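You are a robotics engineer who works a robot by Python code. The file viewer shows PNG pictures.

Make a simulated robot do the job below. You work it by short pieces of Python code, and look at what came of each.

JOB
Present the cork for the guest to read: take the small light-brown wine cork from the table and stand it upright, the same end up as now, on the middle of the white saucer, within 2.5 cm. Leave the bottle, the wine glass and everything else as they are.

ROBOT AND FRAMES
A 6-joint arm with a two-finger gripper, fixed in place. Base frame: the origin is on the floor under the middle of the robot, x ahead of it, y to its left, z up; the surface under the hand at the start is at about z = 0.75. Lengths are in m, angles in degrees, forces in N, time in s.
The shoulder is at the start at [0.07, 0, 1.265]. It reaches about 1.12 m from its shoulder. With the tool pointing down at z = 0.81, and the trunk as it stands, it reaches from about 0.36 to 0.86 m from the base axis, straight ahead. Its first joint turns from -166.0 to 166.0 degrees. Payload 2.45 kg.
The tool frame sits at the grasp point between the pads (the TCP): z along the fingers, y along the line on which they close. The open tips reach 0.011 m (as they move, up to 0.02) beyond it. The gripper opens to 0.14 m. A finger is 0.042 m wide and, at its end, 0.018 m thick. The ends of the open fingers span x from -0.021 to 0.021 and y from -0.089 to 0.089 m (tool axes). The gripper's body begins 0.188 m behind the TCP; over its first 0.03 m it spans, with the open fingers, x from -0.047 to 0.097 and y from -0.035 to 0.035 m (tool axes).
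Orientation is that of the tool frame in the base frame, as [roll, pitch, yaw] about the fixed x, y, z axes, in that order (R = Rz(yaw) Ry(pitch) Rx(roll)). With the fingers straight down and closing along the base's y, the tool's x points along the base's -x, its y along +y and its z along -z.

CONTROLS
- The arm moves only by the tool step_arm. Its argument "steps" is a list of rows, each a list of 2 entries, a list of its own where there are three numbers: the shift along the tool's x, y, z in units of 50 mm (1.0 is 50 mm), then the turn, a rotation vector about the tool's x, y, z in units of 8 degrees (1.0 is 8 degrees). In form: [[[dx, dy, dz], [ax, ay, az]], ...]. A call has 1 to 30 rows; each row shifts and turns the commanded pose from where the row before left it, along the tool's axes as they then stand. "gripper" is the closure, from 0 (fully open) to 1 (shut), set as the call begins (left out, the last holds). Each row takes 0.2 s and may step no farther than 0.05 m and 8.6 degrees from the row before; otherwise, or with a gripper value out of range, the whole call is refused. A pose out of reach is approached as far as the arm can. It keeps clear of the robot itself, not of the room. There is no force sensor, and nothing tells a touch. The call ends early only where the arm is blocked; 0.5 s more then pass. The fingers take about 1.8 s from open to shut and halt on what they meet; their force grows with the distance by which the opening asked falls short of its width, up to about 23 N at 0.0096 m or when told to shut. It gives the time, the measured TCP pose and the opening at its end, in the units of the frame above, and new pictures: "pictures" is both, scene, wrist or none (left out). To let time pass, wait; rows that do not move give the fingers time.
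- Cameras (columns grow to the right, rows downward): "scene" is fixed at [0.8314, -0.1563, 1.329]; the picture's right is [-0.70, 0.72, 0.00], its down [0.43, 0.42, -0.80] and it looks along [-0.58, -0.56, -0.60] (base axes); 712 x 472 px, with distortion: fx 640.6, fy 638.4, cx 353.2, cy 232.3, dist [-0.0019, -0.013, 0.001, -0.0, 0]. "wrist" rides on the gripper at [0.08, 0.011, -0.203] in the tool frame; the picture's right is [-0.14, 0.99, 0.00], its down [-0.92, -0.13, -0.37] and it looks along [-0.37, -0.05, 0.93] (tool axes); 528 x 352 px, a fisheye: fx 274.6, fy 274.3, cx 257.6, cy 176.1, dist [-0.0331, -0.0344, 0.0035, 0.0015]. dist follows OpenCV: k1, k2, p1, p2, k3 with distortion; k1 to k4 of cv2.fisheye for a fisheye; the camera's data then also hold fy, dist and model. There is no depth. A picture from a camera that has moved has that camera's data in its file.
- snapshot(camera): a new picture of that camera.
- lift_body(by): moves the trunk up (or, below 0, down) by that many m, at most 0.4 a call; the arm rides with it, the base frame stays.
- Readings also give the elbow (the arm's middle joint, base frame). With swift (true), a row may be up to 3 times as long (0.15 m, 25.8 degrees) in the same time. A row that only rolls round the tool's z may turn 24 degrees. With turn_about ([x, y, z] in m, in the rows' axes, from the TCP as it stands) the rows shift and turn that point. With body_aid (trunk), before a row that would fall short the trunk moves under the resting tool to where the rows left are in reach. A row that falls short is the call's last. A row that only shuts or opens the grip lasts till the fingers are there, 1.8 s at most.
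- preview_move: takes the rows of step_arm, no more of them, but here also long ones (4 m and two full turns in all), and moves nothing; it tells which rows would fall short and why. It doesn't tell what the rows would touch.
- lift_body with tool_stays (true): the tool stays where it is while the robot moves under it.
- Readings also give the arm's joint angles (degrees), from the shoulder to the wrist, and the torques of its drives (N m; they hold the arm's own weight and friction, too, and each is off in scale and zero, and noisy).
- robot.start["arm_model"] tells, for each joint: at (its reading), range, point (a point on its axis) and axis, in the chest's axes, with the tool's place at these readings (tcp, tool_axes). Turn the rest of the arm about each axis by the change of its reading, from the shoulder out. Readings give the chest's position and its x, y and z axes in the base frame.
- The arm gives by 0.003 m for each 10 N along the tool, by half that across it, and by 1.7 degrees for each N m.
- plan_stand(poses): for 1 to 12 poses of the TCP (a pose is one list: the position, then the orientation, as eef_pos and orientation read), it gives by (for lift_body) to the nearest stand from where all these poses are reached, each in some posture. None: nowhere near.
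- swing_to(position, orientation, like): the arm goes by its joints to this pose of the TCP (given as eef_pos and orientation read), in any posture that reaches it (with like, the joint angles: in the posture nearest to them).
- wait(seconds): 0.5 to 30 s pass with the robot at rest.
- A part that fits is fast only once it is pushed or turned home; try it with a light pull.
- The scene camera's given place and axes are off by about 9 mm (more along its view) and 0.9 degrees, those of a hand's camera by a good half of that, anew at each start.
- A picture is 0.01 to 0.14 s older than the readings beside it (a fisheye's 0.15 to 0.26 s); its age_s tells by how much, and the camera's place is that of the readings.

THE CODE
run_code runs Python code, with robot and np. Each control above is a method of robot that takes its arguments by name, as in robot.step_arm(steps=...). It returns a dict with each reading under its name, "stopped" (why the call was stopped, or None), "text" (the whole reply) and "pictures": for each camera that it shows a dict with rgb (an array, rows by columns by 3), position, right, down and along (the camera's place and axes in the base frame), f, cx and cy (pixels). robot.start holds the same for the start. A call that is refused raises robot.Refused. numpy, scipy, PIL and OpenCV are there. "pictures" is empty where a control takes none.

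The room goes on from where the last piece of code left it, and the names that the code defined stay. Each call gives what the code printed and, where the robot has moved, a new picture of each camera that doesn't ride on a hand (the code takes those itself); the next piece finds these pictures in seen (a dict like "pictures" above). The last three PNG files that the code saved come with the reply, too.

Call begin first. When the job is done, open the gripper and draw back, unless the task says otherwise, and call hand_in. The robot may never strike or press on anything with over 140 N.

Request:
begin()

```text
The code runs in /workdir/runs/start0.
time_s: 0.0
eef_pos: [0.2034, -0.4468, 1.0251]
orientation: [-179.9, 0.0, -180.0]
opening: 0.1401
joint angles: [73.4, 23.8, 0.0, 119.5, 0.0, 36.7, -73.4]
joint torques: [0.64, -19.6, -0.32, -3.59, 0.23, 0.06, -0.18]
elbow: [0.1285, -0.1928, 1.6287]
trunk travel left (down, up): [-0.075, 0.155]
chest position: [0.04, -0.0003, 1.2649]
chest axes: [[1.0, -0.0002, 0.0], [0.0002, 1.0, 0.0], [0.0, 0.0, 1.0]]
at 0 s; pictures: scene
```

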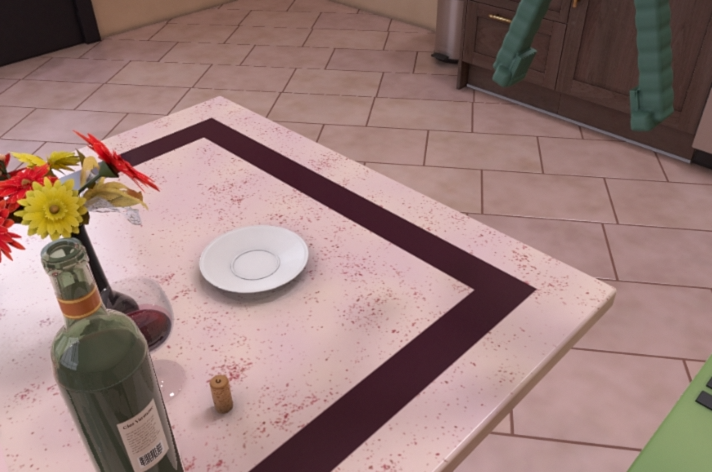

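```python
import numpy as np, cv2
from PIL import Image
s=robot.start
for k,v in s.items():
    if k!='pictures': print(k, v)
for c,p in s['pictures'].items():
    print(c,{k:(v if k!='rgb' else v.shape) for k,v in p.items()})
w=robot.snapshot(camera='wrist')
p=w['pictures']['wrist']
print({k:(v if k!='rgb' else v.shape) for k,v in p.items()})
Image.fromarray(p['rgb']).resize((1056,704),Image.LANCZOS).save('w0.png')
sc=s['pictures']['scene']
Image.fromarray(sc['rgb']).resize((1424,944),Image.LANCZOS).save('s0.png')
```

```text
stopped None
text time_s: 0.0
eef_pos: [0.2034, -0.4468, 1.0251]
orientation: [-179.9, 0.0, -180.0]
opening: 0.1401
joint angles: [73.4, 23.8, 0.0, 119.5, 0.0, 36.7, -73.4]
joint torques: [0.64, -19.6, -0.32, -3.59, 0.23, 0.06, -0.18]
elbow: [0.1285, -0.1928, 1.6287]
trunk travel left (down, up): [-0.075, 0.155]
chest position: [0.04, -0.0003, 1.2649]
chest axes: [[1.0, -0.0002, 0.0], [0.0002, 1.0, 0.0], [0.0, 0.0, 1.0]]
time_s 0.0
eef_pos [0.2034, -0.4468, 1.0251]
orientation [-179.9, 0.0, -180.0]
opening 0.1401
joint angles [73.4, 23.8, 0.0, 119.5, 0.0, 36.7, -73.4]
joint torques [0.64, -19.6, -0.32, -3.59, 0.23, 0.06, -0.18]
elbow [0.1285, -0.1928, 1.6287]
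trunk travel left (down, up) [-0.075, 0.155]
chest position [0.04, -0.0003, 1.2649]
chest axes [[1.0, -0.0002, 0.0], [0.0002, 1.0, 0.0], [0.0, 0.0, 1.0]]
arm_model {'at': [73.43, 23.79, 0.0, 119.54, 0.01, 36.66, -73.43], 'range': [[-164.0, 164.0], [-84.0, 118.0], [0.0, 0.0], [2.0, 147.0], [-164.0, 164.0], [-115.0, 115.0], [-172.0, 172.0]], 'point': [[0.03, 0.0, -0.175], [0.03, 0.0, 0.0], [0.0444, -0.0483, 0.1142], [0.0883, -0.196, 0.3645], [0.1184, -0.2971, 0.2898], [0.1629, -0.4465, 0.0804], [0.1629, -0.4465, 0.0104]], 'axis': [[0.0, 0.0, -1.0], [0.9585, 0.2852, 0.0], [0.0, 0.0, 0.0], [0.9585, 0.2852, 0.0], [0.1703, -0.5723, -0.8021], [0.9585, 0.2851, 0.0001], [0.0001, 0.0, -1.0]], 'slides': [False, False, False, False, False, False, False], 'tcp': [0.1629, -0.4465, -0.2396], 'tool_axes': [[-1.0, 0.0002, -0.0001], [0.0002, 1.0, 0.0], [0.0001, 0.0, -1.0]]}
scene {'position': array([ 0.8314, -0.1563,  1.329 ]), 'right': array([-0.6975,  0.7166,  0.    ]), 'down': array([ 0.4269,  0.4155, -0.8032]), 'along': array([-0.5756, -0.5602, -0.5957]), 'f': 640.6, 'cx': 353.2, 'cy': 232.3, 'fy': 638.4, 'dist': array([-0.0019, -0.013 ,  0.001 , -0.    ,  0.    ]), 'model': 'radial', 'age_s': 0.105, 'rgb': (472, 712, 3)}
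wrist {'position': array([ 0.1231, -0.4364,  1.2288]), 'right': array([0.1376, 0.9905, 0.0016]), 'down': array([ 0.9202, -0.1284,  0.3699]), 'along': array([ 0.3666, -0.0494, -0.9291]), 'f': 274.6, 'cx': 257.6, 'cy': 176.1, 'fy': 274.3, 'dist': array([-0.0331, -0.0344,  0.0035,  0.0015]), 'model': 'fisheye', 'age_s': 0.2, 'rgb': (352, 528, 3)}
{'position': array([ 0.1231, -0.4364,  1.2288]), 'right': array([0.1376, 0.9905, 0.0016]), 'down': array([ 0.9202, -0.1284,  0.3699]), 'along': array([ 0.3666, -0.0494, -0.9291]), 'f': 274.6, 'cx': 257.6, 'cy': 176.1, 'fy': 274.3, 'dist': array([-0.0331, -0.0344,  0.0035,  0.0015]), 'model': 'fisheye', 'age_s': 0.2, 'rgb': (352, 528, 3)}
at 0 s; pictures: w0.png, s0.png
```

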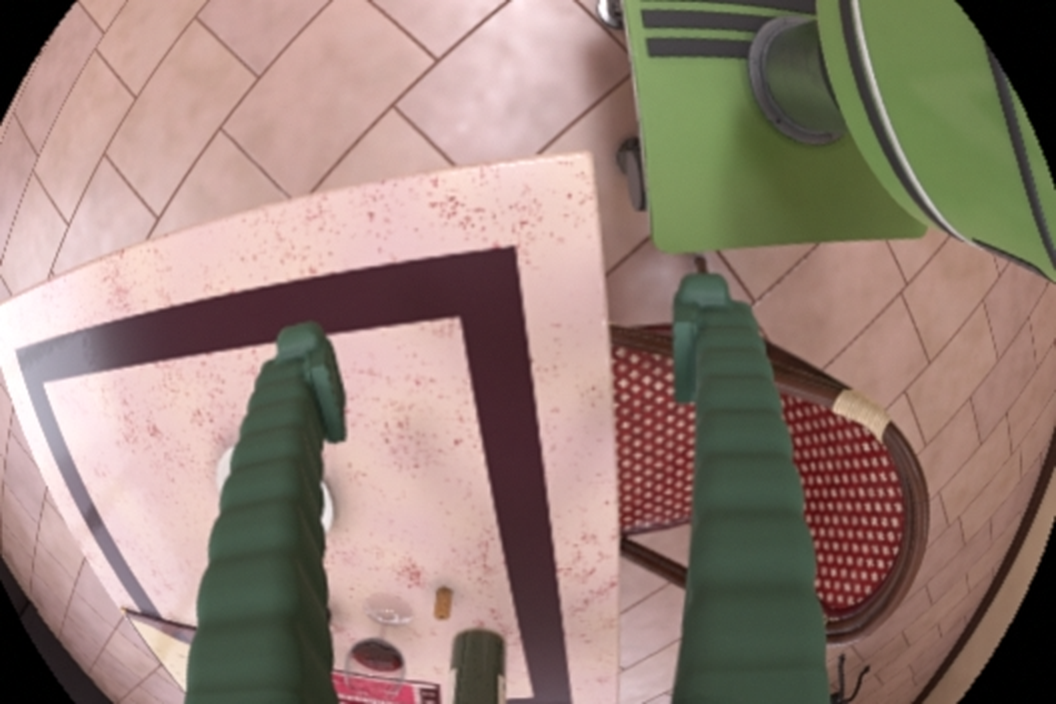

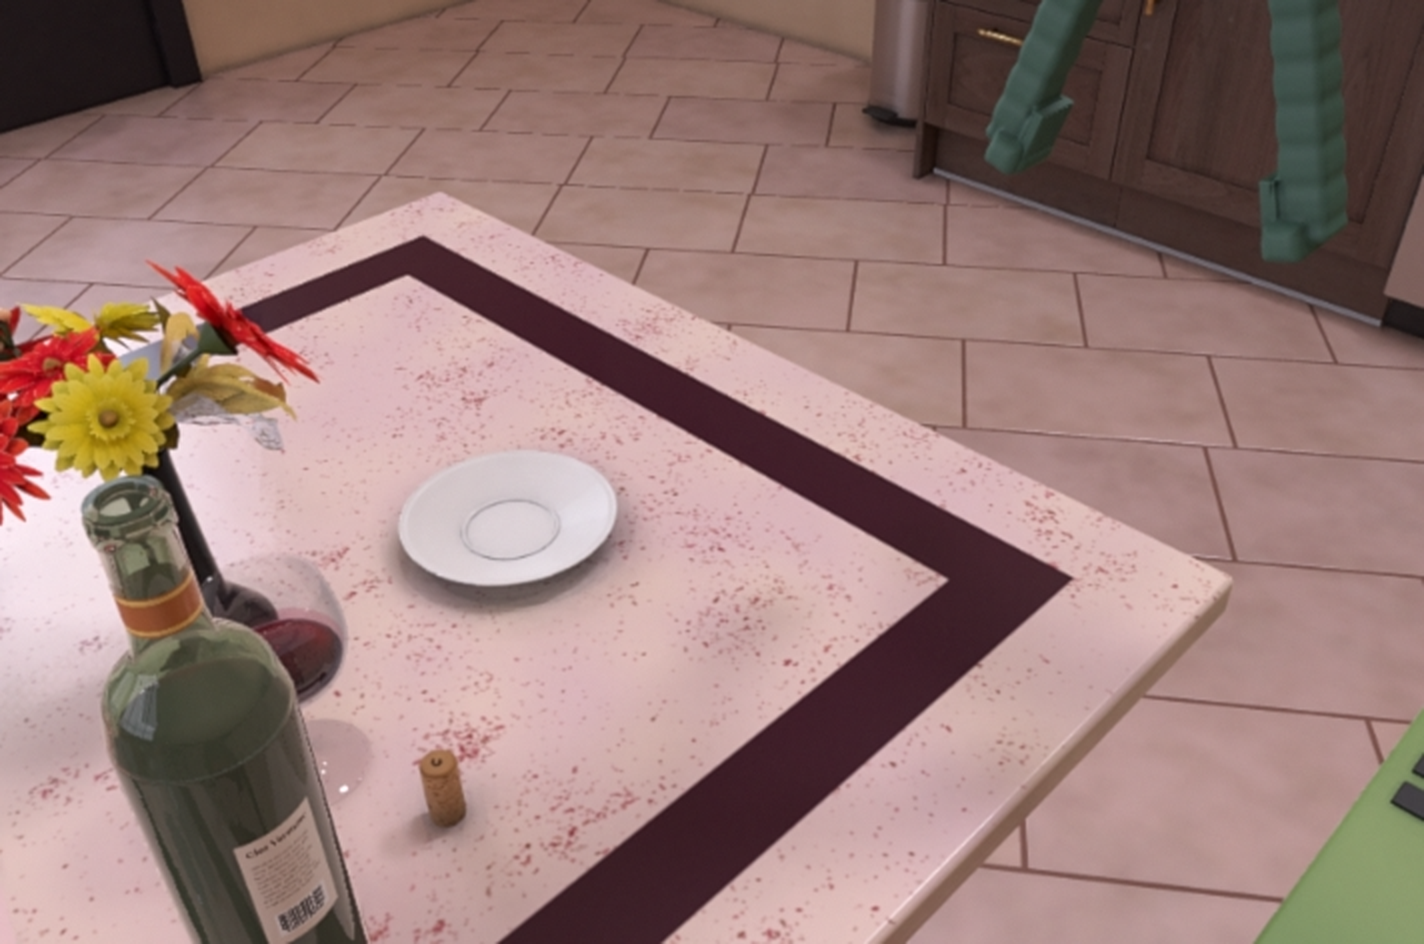

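```python
from scipy.spatial.transform import Rotation as Rot
def ray(p,u,v):
    K=np.array([[p['f'],0,p['cx']],[0,p['fy'],p['cy']],[0,0,1]])
    pt=np.array([[[u,v]]],float)
    if p['model']=='fisheye':
        xd=(u-p['cx'])/p['f']; yd=(v-p['cy'])/p['fy']
        td=np.hypot(xd,yd); k=p['dist']; t=td
        for i in range(30):
            f=t*(1+k[0]*t**2+k[1]*t**4+k[2]*t**6+k[3]*t**8)-td
            df=1+3*k[0]*t**2+5*k[1]*t**4+7*k[2]*t**6+9*k[3]*t**8
            t-=f/df
        c=np.array([np.sin(t)*xd/max(td,1e-9),np.sin(t)*yd/max(td,1e-9),np.cos(t)])
    else:
        x,y=cv2.undistortPoints(pt,K,np.array(p['dist']))[0,0]; c=np.array([x,y,1.])
    d=c[0]*p['right']+c[1]*p['down']+c[2]*p['along']
    return d/np.linalg.norm(d)
def onz(p,u,v,z):
    d=ray(p,u,v); return p['position']+d*(z-p['position'][2])/d[2]
def proj(p,X):
    X=np.atleast_2d(np.array(X,float))-p['position']
    c=np.stack([X@p['right'],X@p['down'],X@p['along']],1)
    k=p['dist']
    if p['model']=='fisheye':
        r=np.hypot(c[:,0],c[:,1]); t=np.arctan2(r,c[:,2]); td=t*(1+k[0]*t**2+k[1]*t**4+k[2]*t**6+k[3]*t**8)
        x=td*c[:,0]/r; y=td*c[:,1]/r
    else:
        x=c[:,0]/c[:,2]; y=c[:,1]/c[:,2]; r2=x*x+y*y
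        rad=1+k[0]*r2+k[1]*r2**2+k[4]*r2**3
        x,y=x*rad+2*k[2]*x*y+k[3]*(r2+2*x*x), y*rad+k[2]*(r2+2*y*y)+2*k[3]*x*y
    return np.stack([x*p['f']+p['cx'],y*p['fy']+p['cy']],1)
def tri(obs):
    A=np.zeros((3,3)); b=np.zeros(3)
    for p,u,v in obs:
        d=ray(p,u,v); M=np.eye(3)-np.outer(d,d); A+=M; b+=M@p['position']
    X=np.linalg.solve(A,b)
    return X,[np.round(proj(p,X)[0]-[u,v],1) for p,u,v in obs]
W0=p; S0=sc
h=lambda a:(a+0.5)/2-0.5
for n,(u,v) in dict(cork=(448,815),saucer=(511,530),glassfoot=(325,758),corner=(1232,577),inner=(948,579),outer=(1074,577),farcorner=(441,192)).items():
    print(n,onz(S0,h(u),h(v),0.75).round(3))
for n,(u,v) in dict(cork=(443,592),glassfoot=(388,607),corner=(591,153),inner=(461,318),outer=(516,246),bottle=(478,645)).items():
    print(n,onz(W0,h(u),h(v),0.75).round(3))
print(tri([(S0,h(948),h(579)),(W0,h(461),h(318))]))
print(tri([(S0,h(1074),h(577)),(W0,h(516),h(246))]))
print(tri([(S0,h(444),h(790)),(W0,h(443),h(603))]))
```

```text
cork [ 0.606 -0.576  0.75 ]
saucer [ 0.425 -0.746  0.75 ]
glassfoot [ 0.631 -0.66   0.75 ]
corner [ 0.115 -0.356  0.75 ]
inner [ 0.251 -0.493  0.75 ]
outer [ 0.19  -0.433  0.75 ]
farcorner [ 0.118 -1.247  0.75 ]
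cork [ 0.62  -0.597  0.75 ]
glassfoot [ 0.647 -0.678  0.75 ]
corner [ 0.137 -0.372  0.75 ]
inner [ 0.271 -0.507  0.75 ]
outer [ 0.212 -0.448  0.75 ]
bottle [ 0.738 -0.574  0.75 ]
(array([ 0.26377887, -0.49620935,  0.7619293 ]), [array([-6.4, -3.2]), array([ 4.6, -2.5])])
(array([ 0.20572335, -0.43754311,  0.76217226]), [array([-7.7, -2.7]), array([ 5.4, -2.8])])
(array([ 0.60719759, -0.5839246 ,  0.77506119]), [array([-6.2, -5.6]), array([ 3. , -2.1])])
at 0 s; pictures: none, as the robot has not moved
```

```python
def Rtool(az,t):
    t=np.radians(t)
    R0=np.array([[-np.cos(t),0,-np.sin(t)],[0,1,0],[np.sin(t),0,-np.cos(t)]]).T
    return Rot.from_euler('z',az,degrees=True).as_matrix()@R0
def rpy(R): return Rot.from_matrix(R).as_euler('xyz',degrees=True).tolist()
def pose(r): return np.array(r['eef_pos']),Rot.from_euler('xyz',r['orientation'],degrees=True).as_matrix()
last=robot.start
def rows_to(p0,R0,p1,R1,step=0.025,ang=5):
    rv=Rot.from_matrix(R0.T@R1).as_rotvec()
    n=int(max(1,np.ceil(np.linalg.norm(p1-p0)/step),np.ceil(np.degrees(np.linalg.norm(rv))/ang)))
    rows=[];R=R0.copy()
    for i in range(n):
        rows.append([(R.T@(p1-p0)/n/0.05).tolist(),(np.degrees(rv)/n/8).tolist()])
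        R=R@Rot.from_rotvec(rv/n).as_matrix()
    return rows
def go(p1,R1=None,step=0.025,ang=5,pictures='both',**kw):
    global last
    p0,R0=pose(last)
    if R1 is None: R1=R0
    rows=rows_to(p0,R0,np.array(p1,float),R1,step,ang)
    while rows:
        last=robot.step_arm(steps=rows[:30],pictures=pictures if len(rows)<=30 else 'none',**kw); rows=rows[30:]
        if last['stopped']: print('STOPPED',last['stopped']); break
    print('pos',last['eef_pos'],'ori',last['orientation'],'open',last['opening'],'q',last['joint angles'])
    return last
def prev(p1,R1):
    p0,R0=pose(last); print(robot.preview_move(steps=rows_to(p0,R0,np.array(p1,float),R1,0.05,8))['text'])
views=[]
def look(name,scale=2):
    r=robot.snapshot(camera='wrist'); p=r['pictures']['wrist']; p['tool']=pose(last); views.append(p)
    Image.fromarray(p['rgb']).resize((528*scale,352*scale),Image.LANCZOS).save(name+'.png'); return p
W0['tool']=pose(robot.start); views.append(W0)
for t in (0,15,25):
    print(t,robot.plan_stand(poses=[[0.61,-0.585,0.785]+rpy(Rtool(-35,t)),[0.43,-0.75,0.79]+rpy(Rtool(-55,t)),[0.43,-0.75,0.9]+rpy(Rtool(-55,t))])['text'])
prev([0.38,-0.52,1.0],Rtool(-30,5))
```

```text
0 by: None
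15 by: None
25 by: 0.0
every row is in reach
at 0 s; pictures: scene
```

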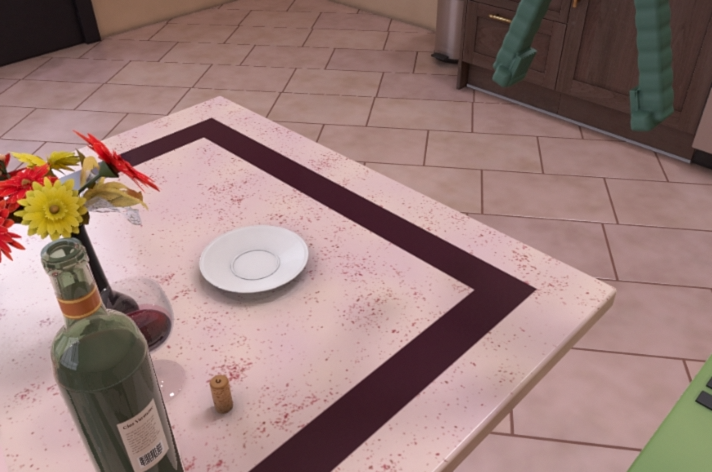

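```python
go([0.38,-0.52,1.0],Rtool(-35,15))
robot.wait(seconds=0.5)
W1=look('w1')
```

```text
pos [0.38, -0.5191, 1.0001] ori [-180.0, 14.8, 144.8] open 0.1401 q [62.7, 33.8, 0.0, 108.5, 16.2, 25.3, -41.4]
at 3 s; pictures: scene, w1.png
```

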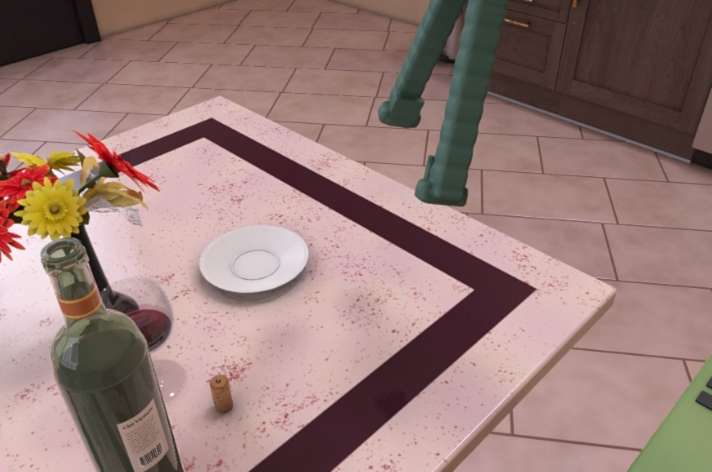

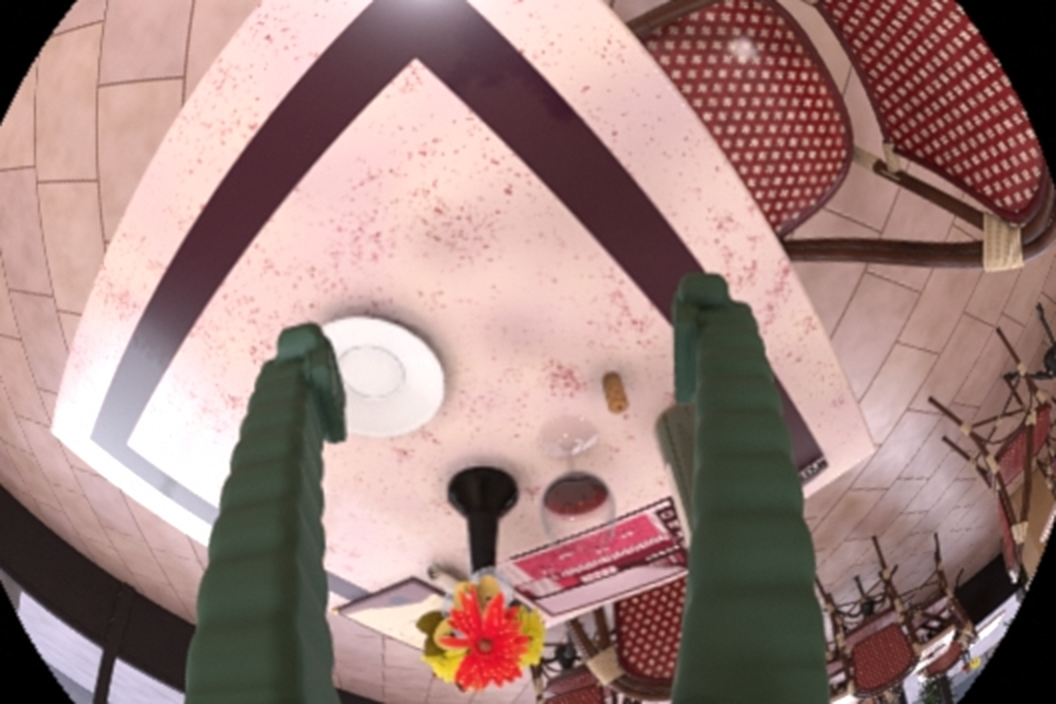

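```python
print('flower',tri([(S0,h(238),h(318)),(W1,h(485),h(645))]))
print('vase base',onz(W1,h(483),h(490),0.76), 'glass',onz(W1,h(570),h(440),0.755),'cork',onz(W1,h(611),h(381),0.755),'saucer',onz(W1,h(371),h(371),0.76))
go([0.36,-0.58,0.90],Rtool(-55,25)); robot.wait(seconds=0.5)
W2=look('w2'); S2=last['pictures']['scene']
go([0.46,-0.49,0.88],Rtool(-35,25)); robot.wait(seconds=0.5)
W3=look('w3'); S3=last['pictures']['scene']
```

```text
flower (array([ 0.58391204, -0.74019598,  0.99301108]), [array([-0.5, -1. ]), array([ 0.2, -0.6])])
vase base [ 0.63690458 -0.7962628   0.76      ] glass [ 0.64785148 -0.67241754  0.755     ] cork [ 0.61207237 -0.58963335  0.755     ] saucer [ 0.4336889  -0.74788378  0.76      ]
pos [0.3587, -0.5811, 0.9001] ori [-179.9, 25.0, 125.4] open 0.1401 q [65.8, 45.8, 0.0, 110.7, 102.8, 4.7, -113.0]
pos [0.463, -0.4901, 0.882] ori [179.9, 25.0, 144.8] open 0.1401 q [55.6, 47.1, 0.0, 113.1, 114.3, 9.2, -133.1]
at 7 s; pictures: scene, w2.png, w3.png
```

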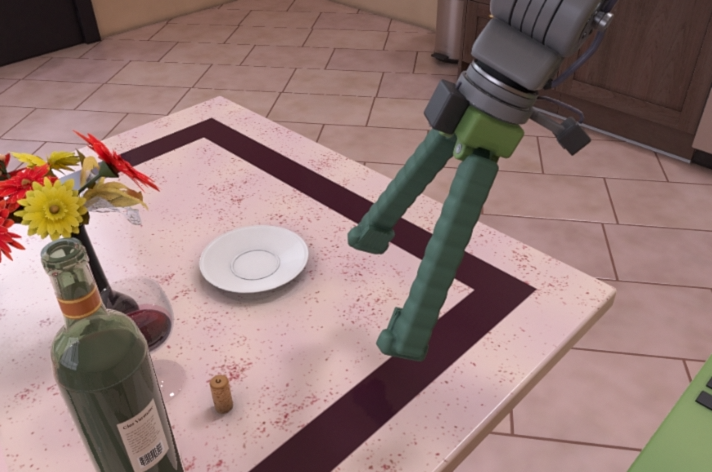

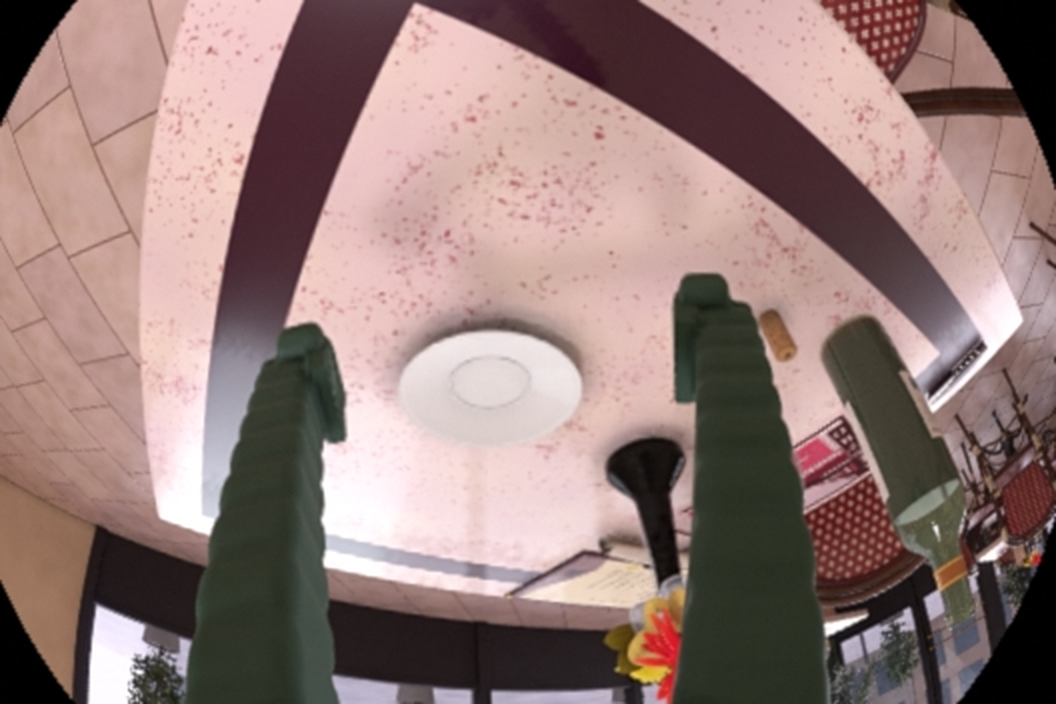

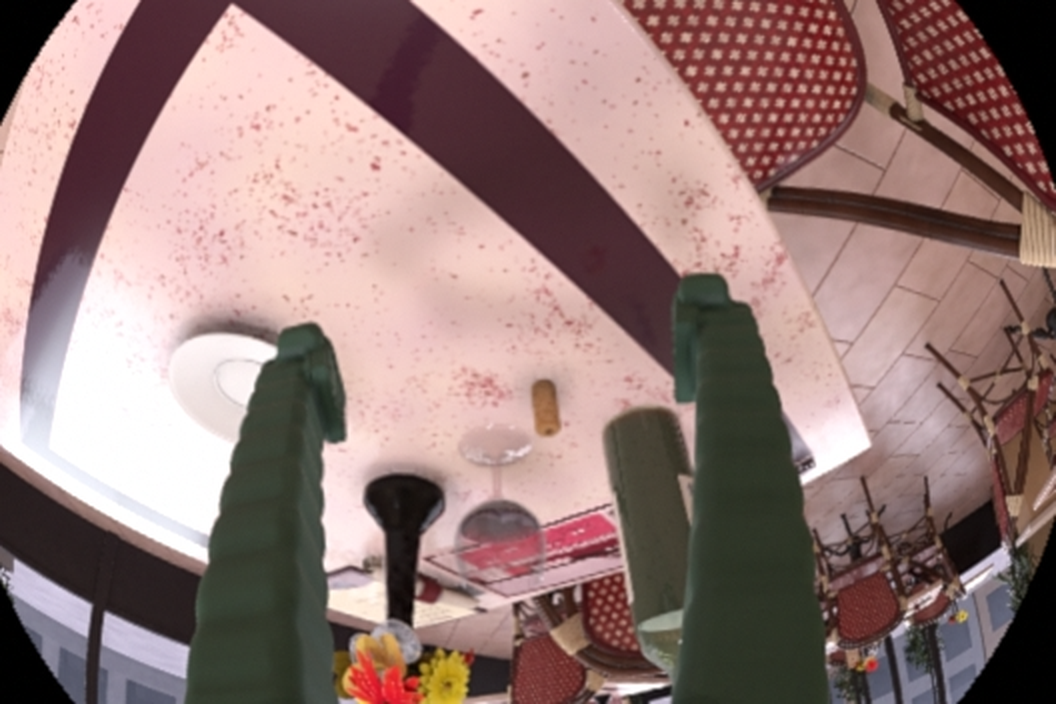

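```python
X0,X1,Y0,Y1,res=0.12,0.80,-0.95,-0.35,0.001
xs=np.arange(X0,X1,res); ys=np.arange(Y0,Y1,res)
def ortho(p,z=0.75):
    gx,gy=np.meshgrid(xs,ys)
    uv=proj(p,np.stack([gx.ravel(),gy.ravel(),np.full(gx.size,z)],1)).astype(np.float32)
    return cv2.remap(p['rgb'],uv[:,0].reshape(gx.shape),uv[:,1].reshape(gx.shape),cv2.INTER_CUBIC)
ims=[ortho(q) for q in (S0,W0,W1,W2,W3)]
Image.fromarray(np.vstack([np.hstack([ims[0],ims[2]]),np.hstack([ims[3],ims[4]])])).save('o.png')
for q in views:
    P,R=q['tool']; print(R.T@(q['position']-P), R.T@q['along'],R.T@q['right'])
```

```text
[ 0.0803      0.01004446 -0.20371784] [-0.3666     -0.04777834  0.9291848 ] [-0.1376      0.9904957  -0.00332875]
[ 0.07938817  0.01107802 -0.20104951] [-0.36619689 -0.04819528  0.92927359] [-0.13691123  0.99054275 -0.00261331]
[ 0.07913018  0.01232531 -0.20176549] [-0.36388491 -0.04895139  0.9301069 ] [-0.13678146  0.99064867 -0.001391  ]
[ 0.07984993  0.01052858 -0.20305427] [-0.36621734 -0.05143899  0.92914357] [-1.39323591e-01  9.90186042e-01 -1.68845050e-04]
at 7 s; pictures: o.png
```

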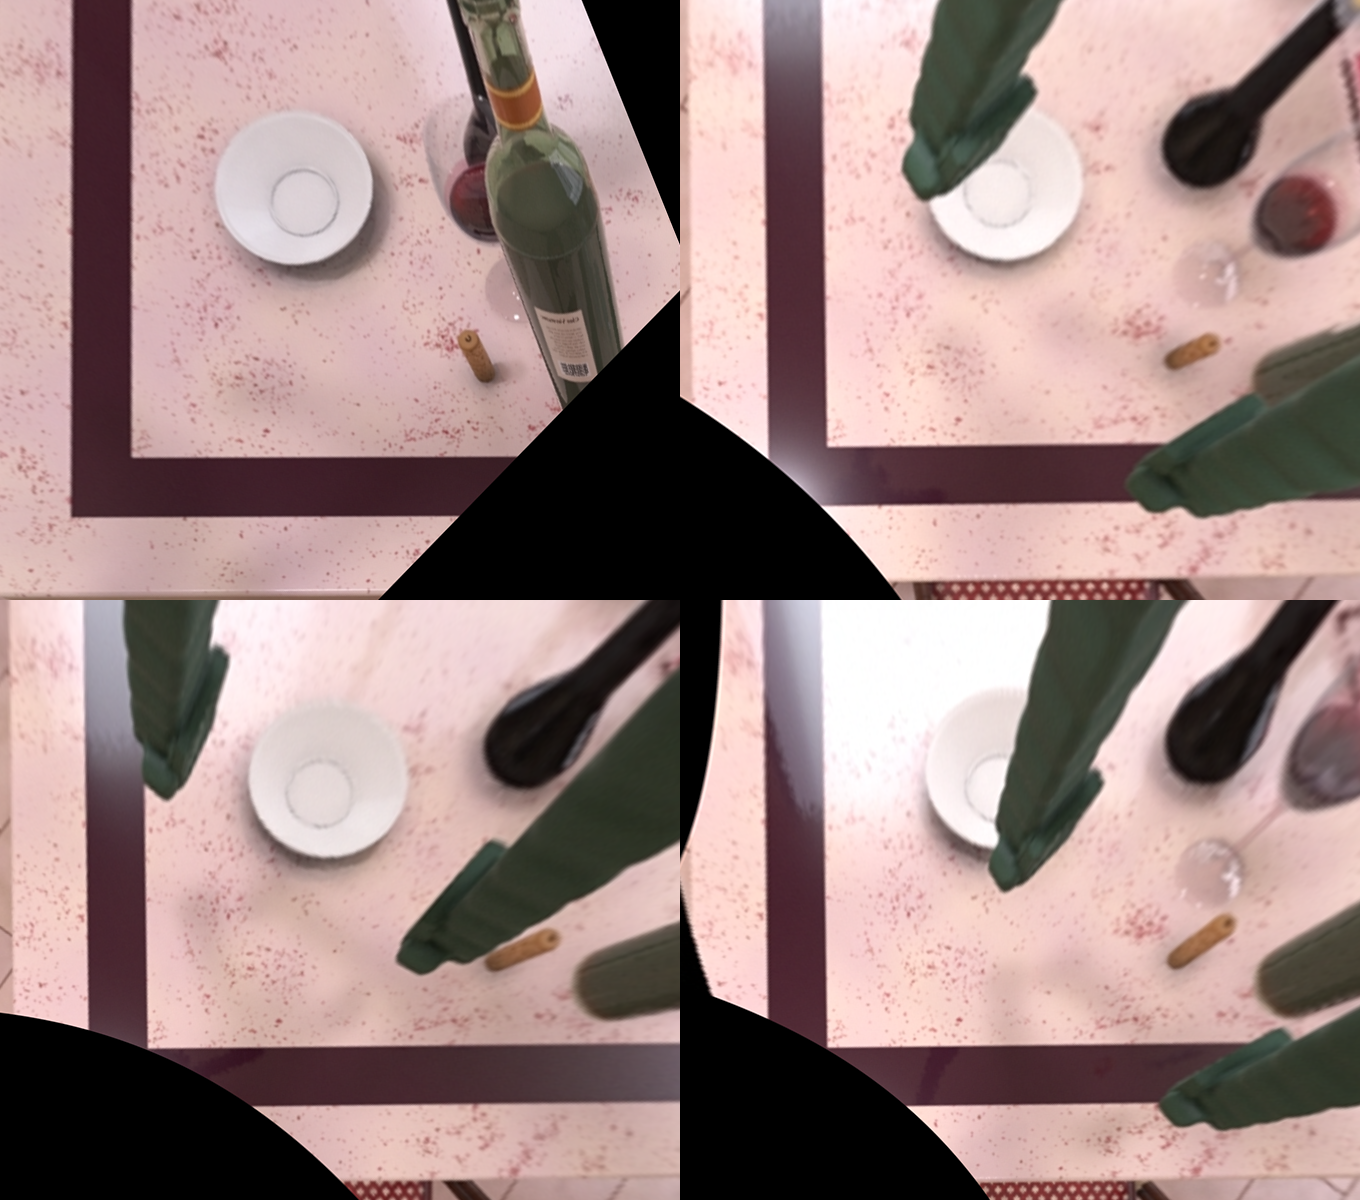

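```python
from scipy.optimize import least_squares
def feat(im):
    g=im[...,1].astype(np.float32); r=im[...,0].astype(np.float32)
    a=g/(cv2.GaussianBlur(g,(0,0),8)+1)
    return cv2.GaussianBlur(a,(0,0),1.5)
def good(im):
    r,g,b=[cv2.GaussianBlur(im[...,i].astype(np.float32),(0,0),1.5) for i in range(3)]
    return (r>150)&(r-g>8)&(r-b<70)
def matches(ref,others,z=0.75,sr=25,hw=22):
    Ir=ortho(ref,z); Fr=feat(Ir); Gr=good(Ir)
    Os=[ortho(q,z) for q in others]; Fs=[feat(o) for o in Os]; Gs=[good(o) for o in Os]
    out=[]
    for j in range(hw+sr,len(ys)-hw-sr,22):
        for i in range(hw+sr,len(xs)-hw-sr,22):
            if not Gr[j-hw:j+hw+1,i-hw:i+hw+1].all(): continue
            T=Fr[j-hw:j+hw+1,i-hw:i+hw+1]
            if T.std()<0.012: continue
            ob=[(0,proj(ref,[xs[i],ys[j],z])[0])]
            for k,(F,G) in enumerate(zip(Fs,Gs)):
                m=cv2.matchTemplate(F[j-hw-sr:j+hw+sr+1,i-hw-sr:i+hw+sr+1],T,cv2.TM_CCOEFF_NORMED)
                b,a=np.unravel_index(m.argmax(),m.shape)
                if m[b,a]<0.7 or min(a,b)==0 or max(a,b)==2*sr: continue
                jj,ii=j+b-sr,i+a-sr
                if not G[jj-hw:jj+hw+1,ii-hw:ii+hw+1].all(): continue
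                da=0.5*(m[b,a-1]-m[b,a+1])/(m[b,a-1]-2*m[b,a]+m[b,a+1]); db=0.5*(m[b-1,a]-m[b+1,a])/(m[b-1,a]-2*m[b,a]+m[b+1,a])
                ob.append((k+1,proj(others[k],[xs[ii]+da*res,ys[jj]+db*res,z])[0]))
            if len(ob)>=2: out.append(ob)
    return out
def corr(p,c):
    q=dict(p); M=np.stack([p['right'],p['down'],p['along']],1)
    U,_,Vt=np.linalg.svd(M); M=U@Vt
    q['position']=p['position']+M@c[:3]; M2=M@Rot.from_rotvec(c[3:6]).as_matrix()
    q['right'],q['down'],q['along']=M2.T
    return q
def bundle(ms,ws):
    n=len(ws)
    idx=[[ (a,uv) for a,ob in enumerate(ms) for kk,uv in ob if kk==k] for k in range(n+1)]
    ref=np.array([uv for a,uv in idx[0]])
    loc=np.array([[ray(S0,*uv)@S0[k] for k in('right','down','along')] for uv in ref])
    def f(x):
        S=corr(S0,x[:6]); d=loc@np.stack([S['right'],S['down'],S['along']])
        X=S['position']+d*((x[12]-S['position'][2])/d[:,2])[:,None]
        r=[]
        for k in range(n):
            if not idx[k+1]: continue
            W=corr(corr(ws[k],x[6:12]),x[13+6*k:19+6*k])
            a=[a for a,uv in idx[k+1]]; uv=np.array([uv for a,uv in idx[k+1]])
            r.append(((proj(W,X[a])-uv)/0.4).ravel())
        r+= [x[:3]/0.007,x[3:6]/0.011,x[6:9]/0.004,x[9:12]/0.007,[(x[12]-0.75)/0.01],x[13:]/np.tile([.0005]*3+[.0015]*3,n)]
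        return np.concatenate(r)
    x0=np.zeros(13+6*n); x0[12]=0.75
    s=least_squares(f,x0,loss='soft_l1',f_scale=2,x_scale=0.005)
    cov=np.linalg.inv(s.jac.T@s.jac); sd=np.sqrt(np.diag(cov))
    print('n',[len(i) for i in idx],'rms',np.sqrt(np.mean(s.fun**2)),'med',np.median(abs(s.fun)))
    print('scene',s.x[:3].round(4),np.degrees(s.x[3:6]).round(2)); print('wrist',s.x[6:9].round(4),np.degrees(s.x[9:12]).round(2),'sd',sd[6:9].round(4),np.degrees(sd[9:12]).round(2)); print('z',s.x[12],sd[12])
    return s.x
ms=matches(S0,views); cal=bundle(ms,views)
```

```text
n [162, 122, 128, 101, 97] rms 2.8069168009809586 med 0.23691599521189488
scene [-0.0077  0.0035  0.0053] [-0.03 -0.57  0.42]
wrist [ 0.0027  0.0015 -0.0002] [ 0.06  0.48 -0.2 ] sd [0.0015 0.0018 0.0024] [0.08 0.12 0.15]
z 0.7515829027710372 0.0033715383513475083
at 7 s; pictures: none, as the robot has not moved
```

```python
def CS(p): return corr(p,cal[:6])
def CW(p):
    q=corr(p,cal[6:12])
    for k,v in enumerate(views):
        if v is p and 19+6*k<=len(cal): q=corr(q,cal[13+6*k:19+6*k])
    return q
def crop(p,X,hw=25,sc=8,draw=None):
    u,v=proj(p,X)[0]; u0,v0=int(round(u))-hw,int(round(v))-hw
    M=np.array([[sc,0,-u0*sc+(sc-1)/2],[0,sc,-v0*sc+(sc-1)/2]],float)
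    im=cv2.warpAffine(p['rgb'],M,(2*hw*sc,2*hw*sc),flags=cv2.INTER_CUBIC)
    if draw is not None:
        for pts in draw:
            for a,b in proj(p,pts):
                cv2.circle(im,(int(round((a-u0)*sc+(sc-1)/2)),int(round((b-v0)*sc+(sc-1)/2))),1,(0,255,255),-1)
    return im,(u0,v0)
def circ(c,r,n=24):
    a=np.linspace(0,2*np.pi,n,endpoint=False); return np.array(c)+np.stack([r*np.cos(a),r*np.sin(a),0*a],1)
cs=[CS(S0)]+[CW(v) for v in views]
def corkmask(p,X,hw=30):
    im,(u0,v0)=crop(p,X,hw,4)
    hsv=cv2.cvtColor(im,cv2.COLOR_RGB2HSV)
    return im,hsv,u0,v0
Xc,e=tri([(cs[0],h(444),h(789)),(cs[1],h(443),h(603)),(cs[2],h(615),h(392)),(cs[3],h(777),h(335)),(cs[4],h(545),h(407))]); print(Xc,e)
zt=cal[12]; H=2*(Xc[2]-zt); print(H)
o=[crop(q,Xc,28,8,[circ([Xc[0],Xc[1],zt],.0105),circ([Xc[0],Xc[1],zt+H],.0105)])[0] for q in cs]
Image.fromarray(np.vstack([np.hstack(o[:3]),np.hstack(o[3:]+[o[0]*0])])).save('c.png')
```

```text
[ 0.61800343 -0.58392704  0.7736723 ] [array([-0.3, -0.3]), array([-0. , -0.1]), array([-0.2, -0.1]), array([ 0.3, -0. ]), array([ 0.2, -0.1])]
0.044178803197749916
at 7 s; pictures: c.png
```

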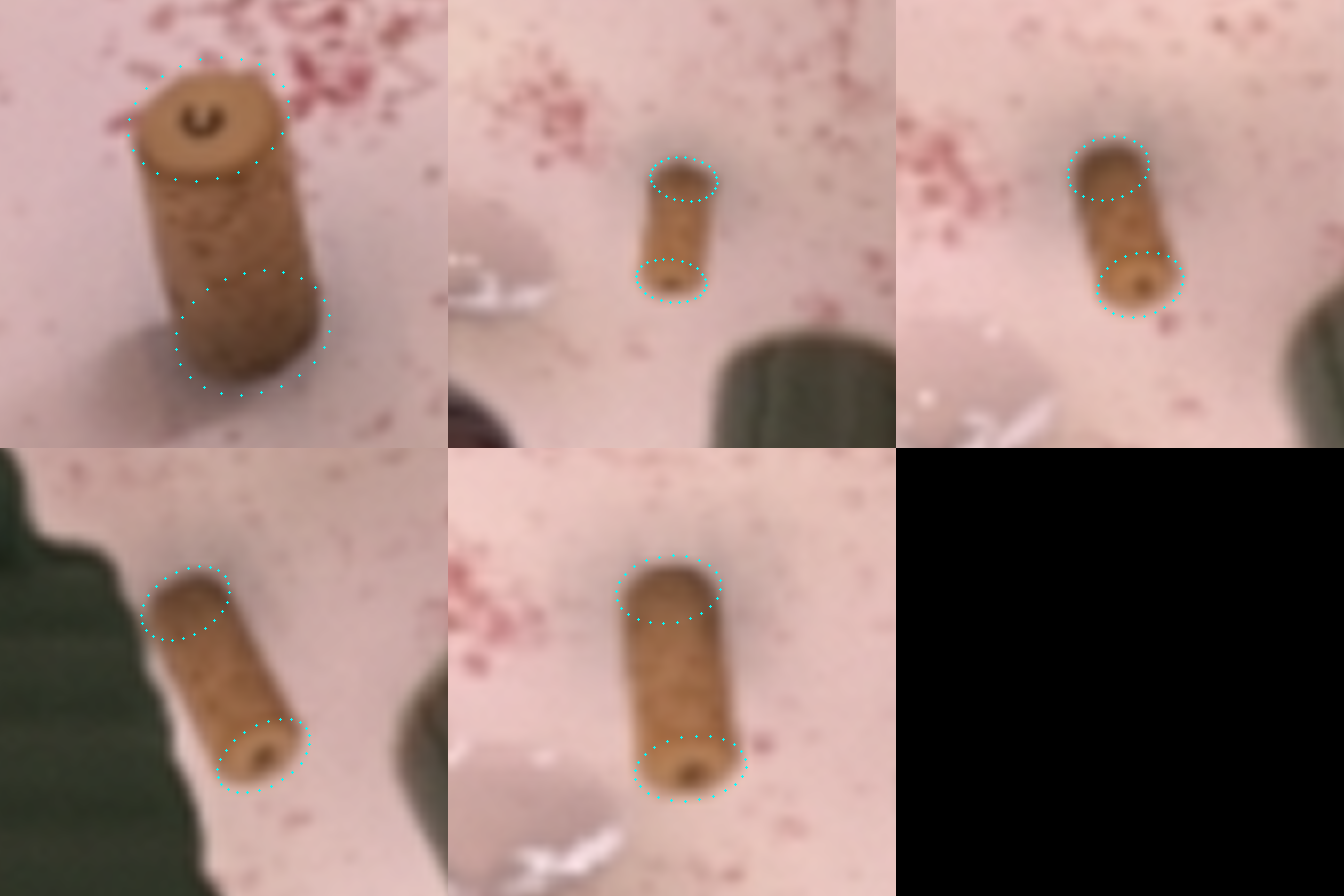

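```python
Xs,e=tri([(cs[0],h(511),h(529.5)),(cs[2],h(372),h(371)),(cs[3],h(491),h(382))]); print('saucer',Xs,e)
Xg,e=tri([(cs[1],h(388),h(609)),(cs[2],h(570),h(437)),(cs[4],h(496),h(444))]); print('glass',Xg,e)
Xb,e=tri([(cs[0],h(128),h(503)),(cs[3],h(962),h(622))]); print('bottle top',Xb,e)
Xf,e=tri([(cs[0],h(238),h(318)),(cs[2],h(485),h(645))]); print('flower',Xf,e)
o=[crop(cs[k],Xs,60,5,[circ(Xs,.031,48),circ(Xs+[0,0,0.017],.075,64)])[0] for k in (0,2,3,4)]
Image.fromarray(np.vstack([np.hstack(o[:2]),np.hstack(o[2:])])).save('c.png')
am=robot.start['arm_model']
J=[0,1,3,4,5,6]
def fk(q,chest):
    R=np.eye(3); t=np.zeros(3)
    for j in J:
        Rj=Rot.from_rotvec(np.array(am['axis'][j])*np.radians(q[j]-am['at'][j])).as_matrix(); pt=np.array(am['point'][j])
        t=t+R@(pt-Rj@pt); R=R@Rj
    return R@np.array(am['tcp'])+t+chest, R@np.array(am['tool_axes']).T
def ik(P,R,q0,chest):
    def f(x):
        q=np.zeros(7); q[J]=x; p,r=fk(q,chest)
        return np.r_[(p-P)*10,Rot.from_matrix(r.T@R).as_rotvec()]
    s=least_squares(f,np.array(q0)[J]); return s.x.round(1),round(np.linalg.norm(s.fun),4)
last=robot.wait(seconds=0.5); print(last['text'])
ch=np.array(last['chest position']); print(fk(last['joint angles'],ch)[0])
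for t in (15,20,25,30,35):
    print(t,ik([0.618,-0.584,0.785],Rtool(-40,t),[50,60,0,80,0,20,0],ch),ik([Xs[0],Xs[1],0.79],Rtool(-62,t),[50,60,0,80,0,20,0],ch))
```

```text
saucer [ 0.44300467 -0.74740366  0.75636597] [array([0.4, 0.4]), array([-0. ,  0.4]), array([-0.2,  0.1])]
glass [ 0.65562093 -0.66946781  0.74854881] [array([0.2, 0.2]), array([-0.9, -0.2]), array([0.6, 0. ])]
bottle top [ 0.72727707 -0.55977552  1.0480932 ] [array([-1. , -2.8]), array([ 0.4, -1.3])]
flower [ 0.59568901 -0.74285618  0.9923725 ] [array([0.2, 0.4]), array([-0.1,  0.2])]
time_s: 7.9
eef_pos: [0.4628, -0.49, 0.8818]
orientation: [179.8, 25.0, 144.8]
opening: 0.1401
joint angles: [55.7, 47.1, 0.0, 113.2, 113.9, 9.4, -132.9]
joint torques: [0.46, -25.76, -0.4, -1.59, 0.32, 0.46, -0.17]
elbow: [0.2567, -0.274, 1.5187]
trunk travel left (down, up): [-0.075, 0.155]
chest position: [0.04, -0.0003, 1.2649]
chest axes: [[1.0, 0.0, 0.0], [0.0, 1.0, 0.0], [0.0, 0.0, 1.0]]
[ 0.46192471 -0.49004161  0.88061245]
15 (array([ 47.6,  75.5,  58.1,   3.7,  31.6, -10.5]), np.float64(0.0)) (array([63.6, 81. , 44.7,  0.7, 39.3, -2.1]), np.float64(0.0))
20 (array([ 47.9,  72.9,  65.9,   7.4,  21.4, -14.3]), np.float64(0.0)) (array([63.7, 77. , 55.2,  1.2, 27.8, -2.7]), np.float64(0.0))
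25 (array([ 48.2,  71.3,  72.4,  16.7,  12.1, -23.8]), np.float64(0.0)) (array([63.8, 74.6, 63.1,  2.5, 17.4, -4. ]), np.float64(0.0))
30 (array([ 48.5,  70.4,  77.8,  63.1,   4.7, -70.4]), np.float64(0.0)) (array([63.8, 73.1, 69.4,  6.9,  7.6, -8.5]), np.float64(0.0))
35 (array([ 48.8,  70.1,  82.2, -36. ,  -8.6,  28.4]), np.float64(0.0)) (array([ 63.9,  72.4,  74.5, -29. ,  -2.2,  27.5]), np.float64(0.0))
at 8 s; pictures: scene, c.png
```

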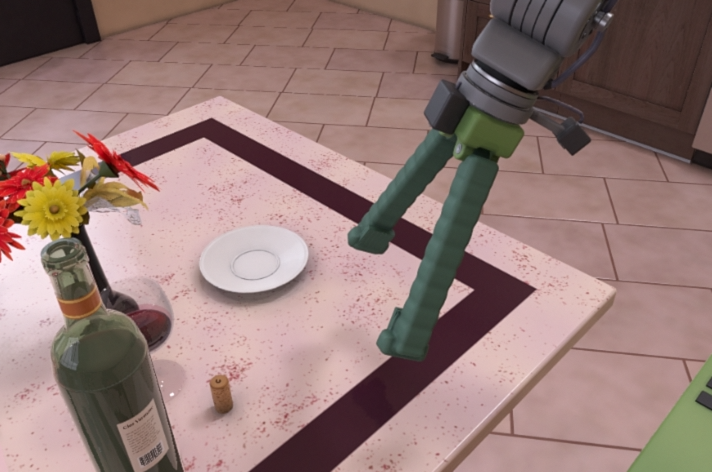

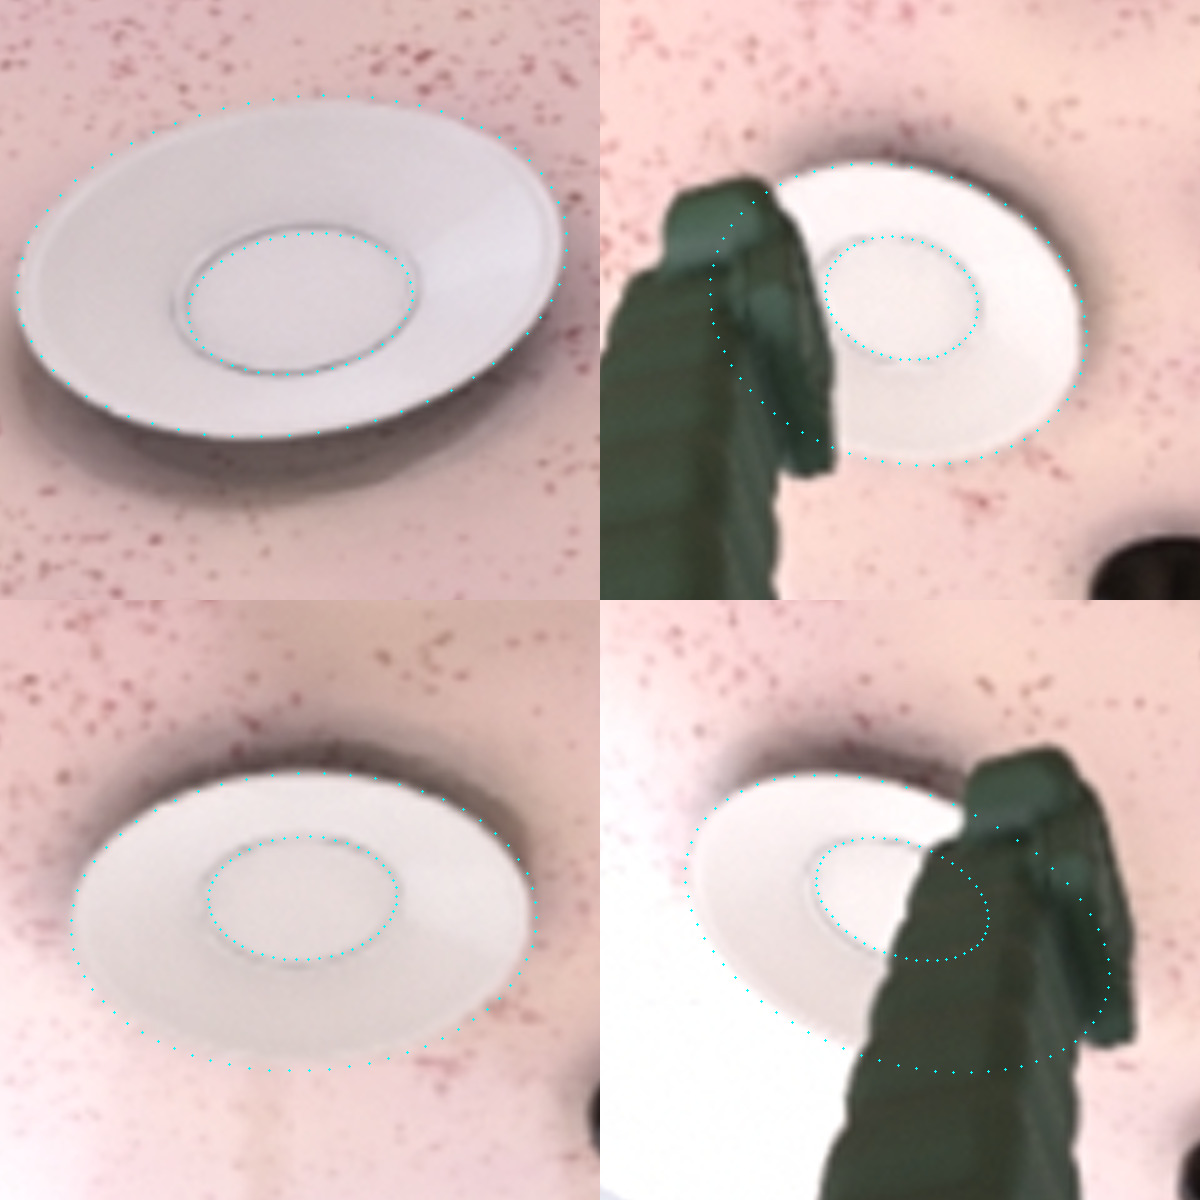

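```python
for t in (16,18,20,22):
    print(t,[robot.plan_stand(poses=[pp])['text'] for pp in ([0.618,-0.584,0.785]+rpy(Rtool(-38,t)),[0.443,-0.747,0.79]+rpy(Rtool(-60,t)),[0.443,-0.747,0.86]+rpy(Rtool(-60,t)))])
last=robot.step_arm(steps=[[[0,0,0],[0,0,0]]],gripper=0.64)
go([0.53,-0.515,0.85],Rtool(-38,20),step=0.012,ang=2); last=robot.wait(seconds=0.5); print(last['text'])
W4=look('w4'); S4=robot.snapshot(camera='scene')['pictures']['scene']
P,R=pose(last)
box=[P+R@np.array([x,y,z]) for x in(-.021,0,.021) for y in(-last['opening']/2,last['opening']/2) for z in (0,0.02)]
Image.fromarray(crop(CS(S4),P,80,6,[box])[0]).save('c.png')
```

```text
16 ['by: 0.0', 'by: None', 'by: 0.0']
18 ['by: 0.0', 'by: 0.0', 'by: 0.0']
20 ['by: 0.0', 'by: 0.0', 'by: 0.0']
22 ['by: 0.0', 'by: 0.0', 'by: 0.0']
pos [0.5287, -0.5135, 0.85] ori [-179.9, 20.4, 142.1] open 0.0506 q [50.2, 55.2, 0.0, 96.7, 27.4, 9.2, -38.8]
time_s: 11.8
eef_pos: [0.529, -0.5136, 0.85]
orientation: [-179.9, 20.4, 142.1]
opening: 0.0506
joint angles: [50.2, 55.2, 0.0, 96.8, 27.9, 9.0, -39.2]
joint torques: [0.61, -29.12, -0.44, -2.66, 0.3, -0.39, -0.22]
elbow: [0.3049, -0.2811, 1.4702]
trunk travel left (down, up): [-0.075, 0.155]
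chest position: [0.0401, -0.0003, 1.2649]
chest axes: [[1.0, 0.0, -0.0001], [0.0, 1.0, 0.0], [0.0001, 0.0, 1.0]]
at 12 s; pictures: scene, w4.png, c.png
```

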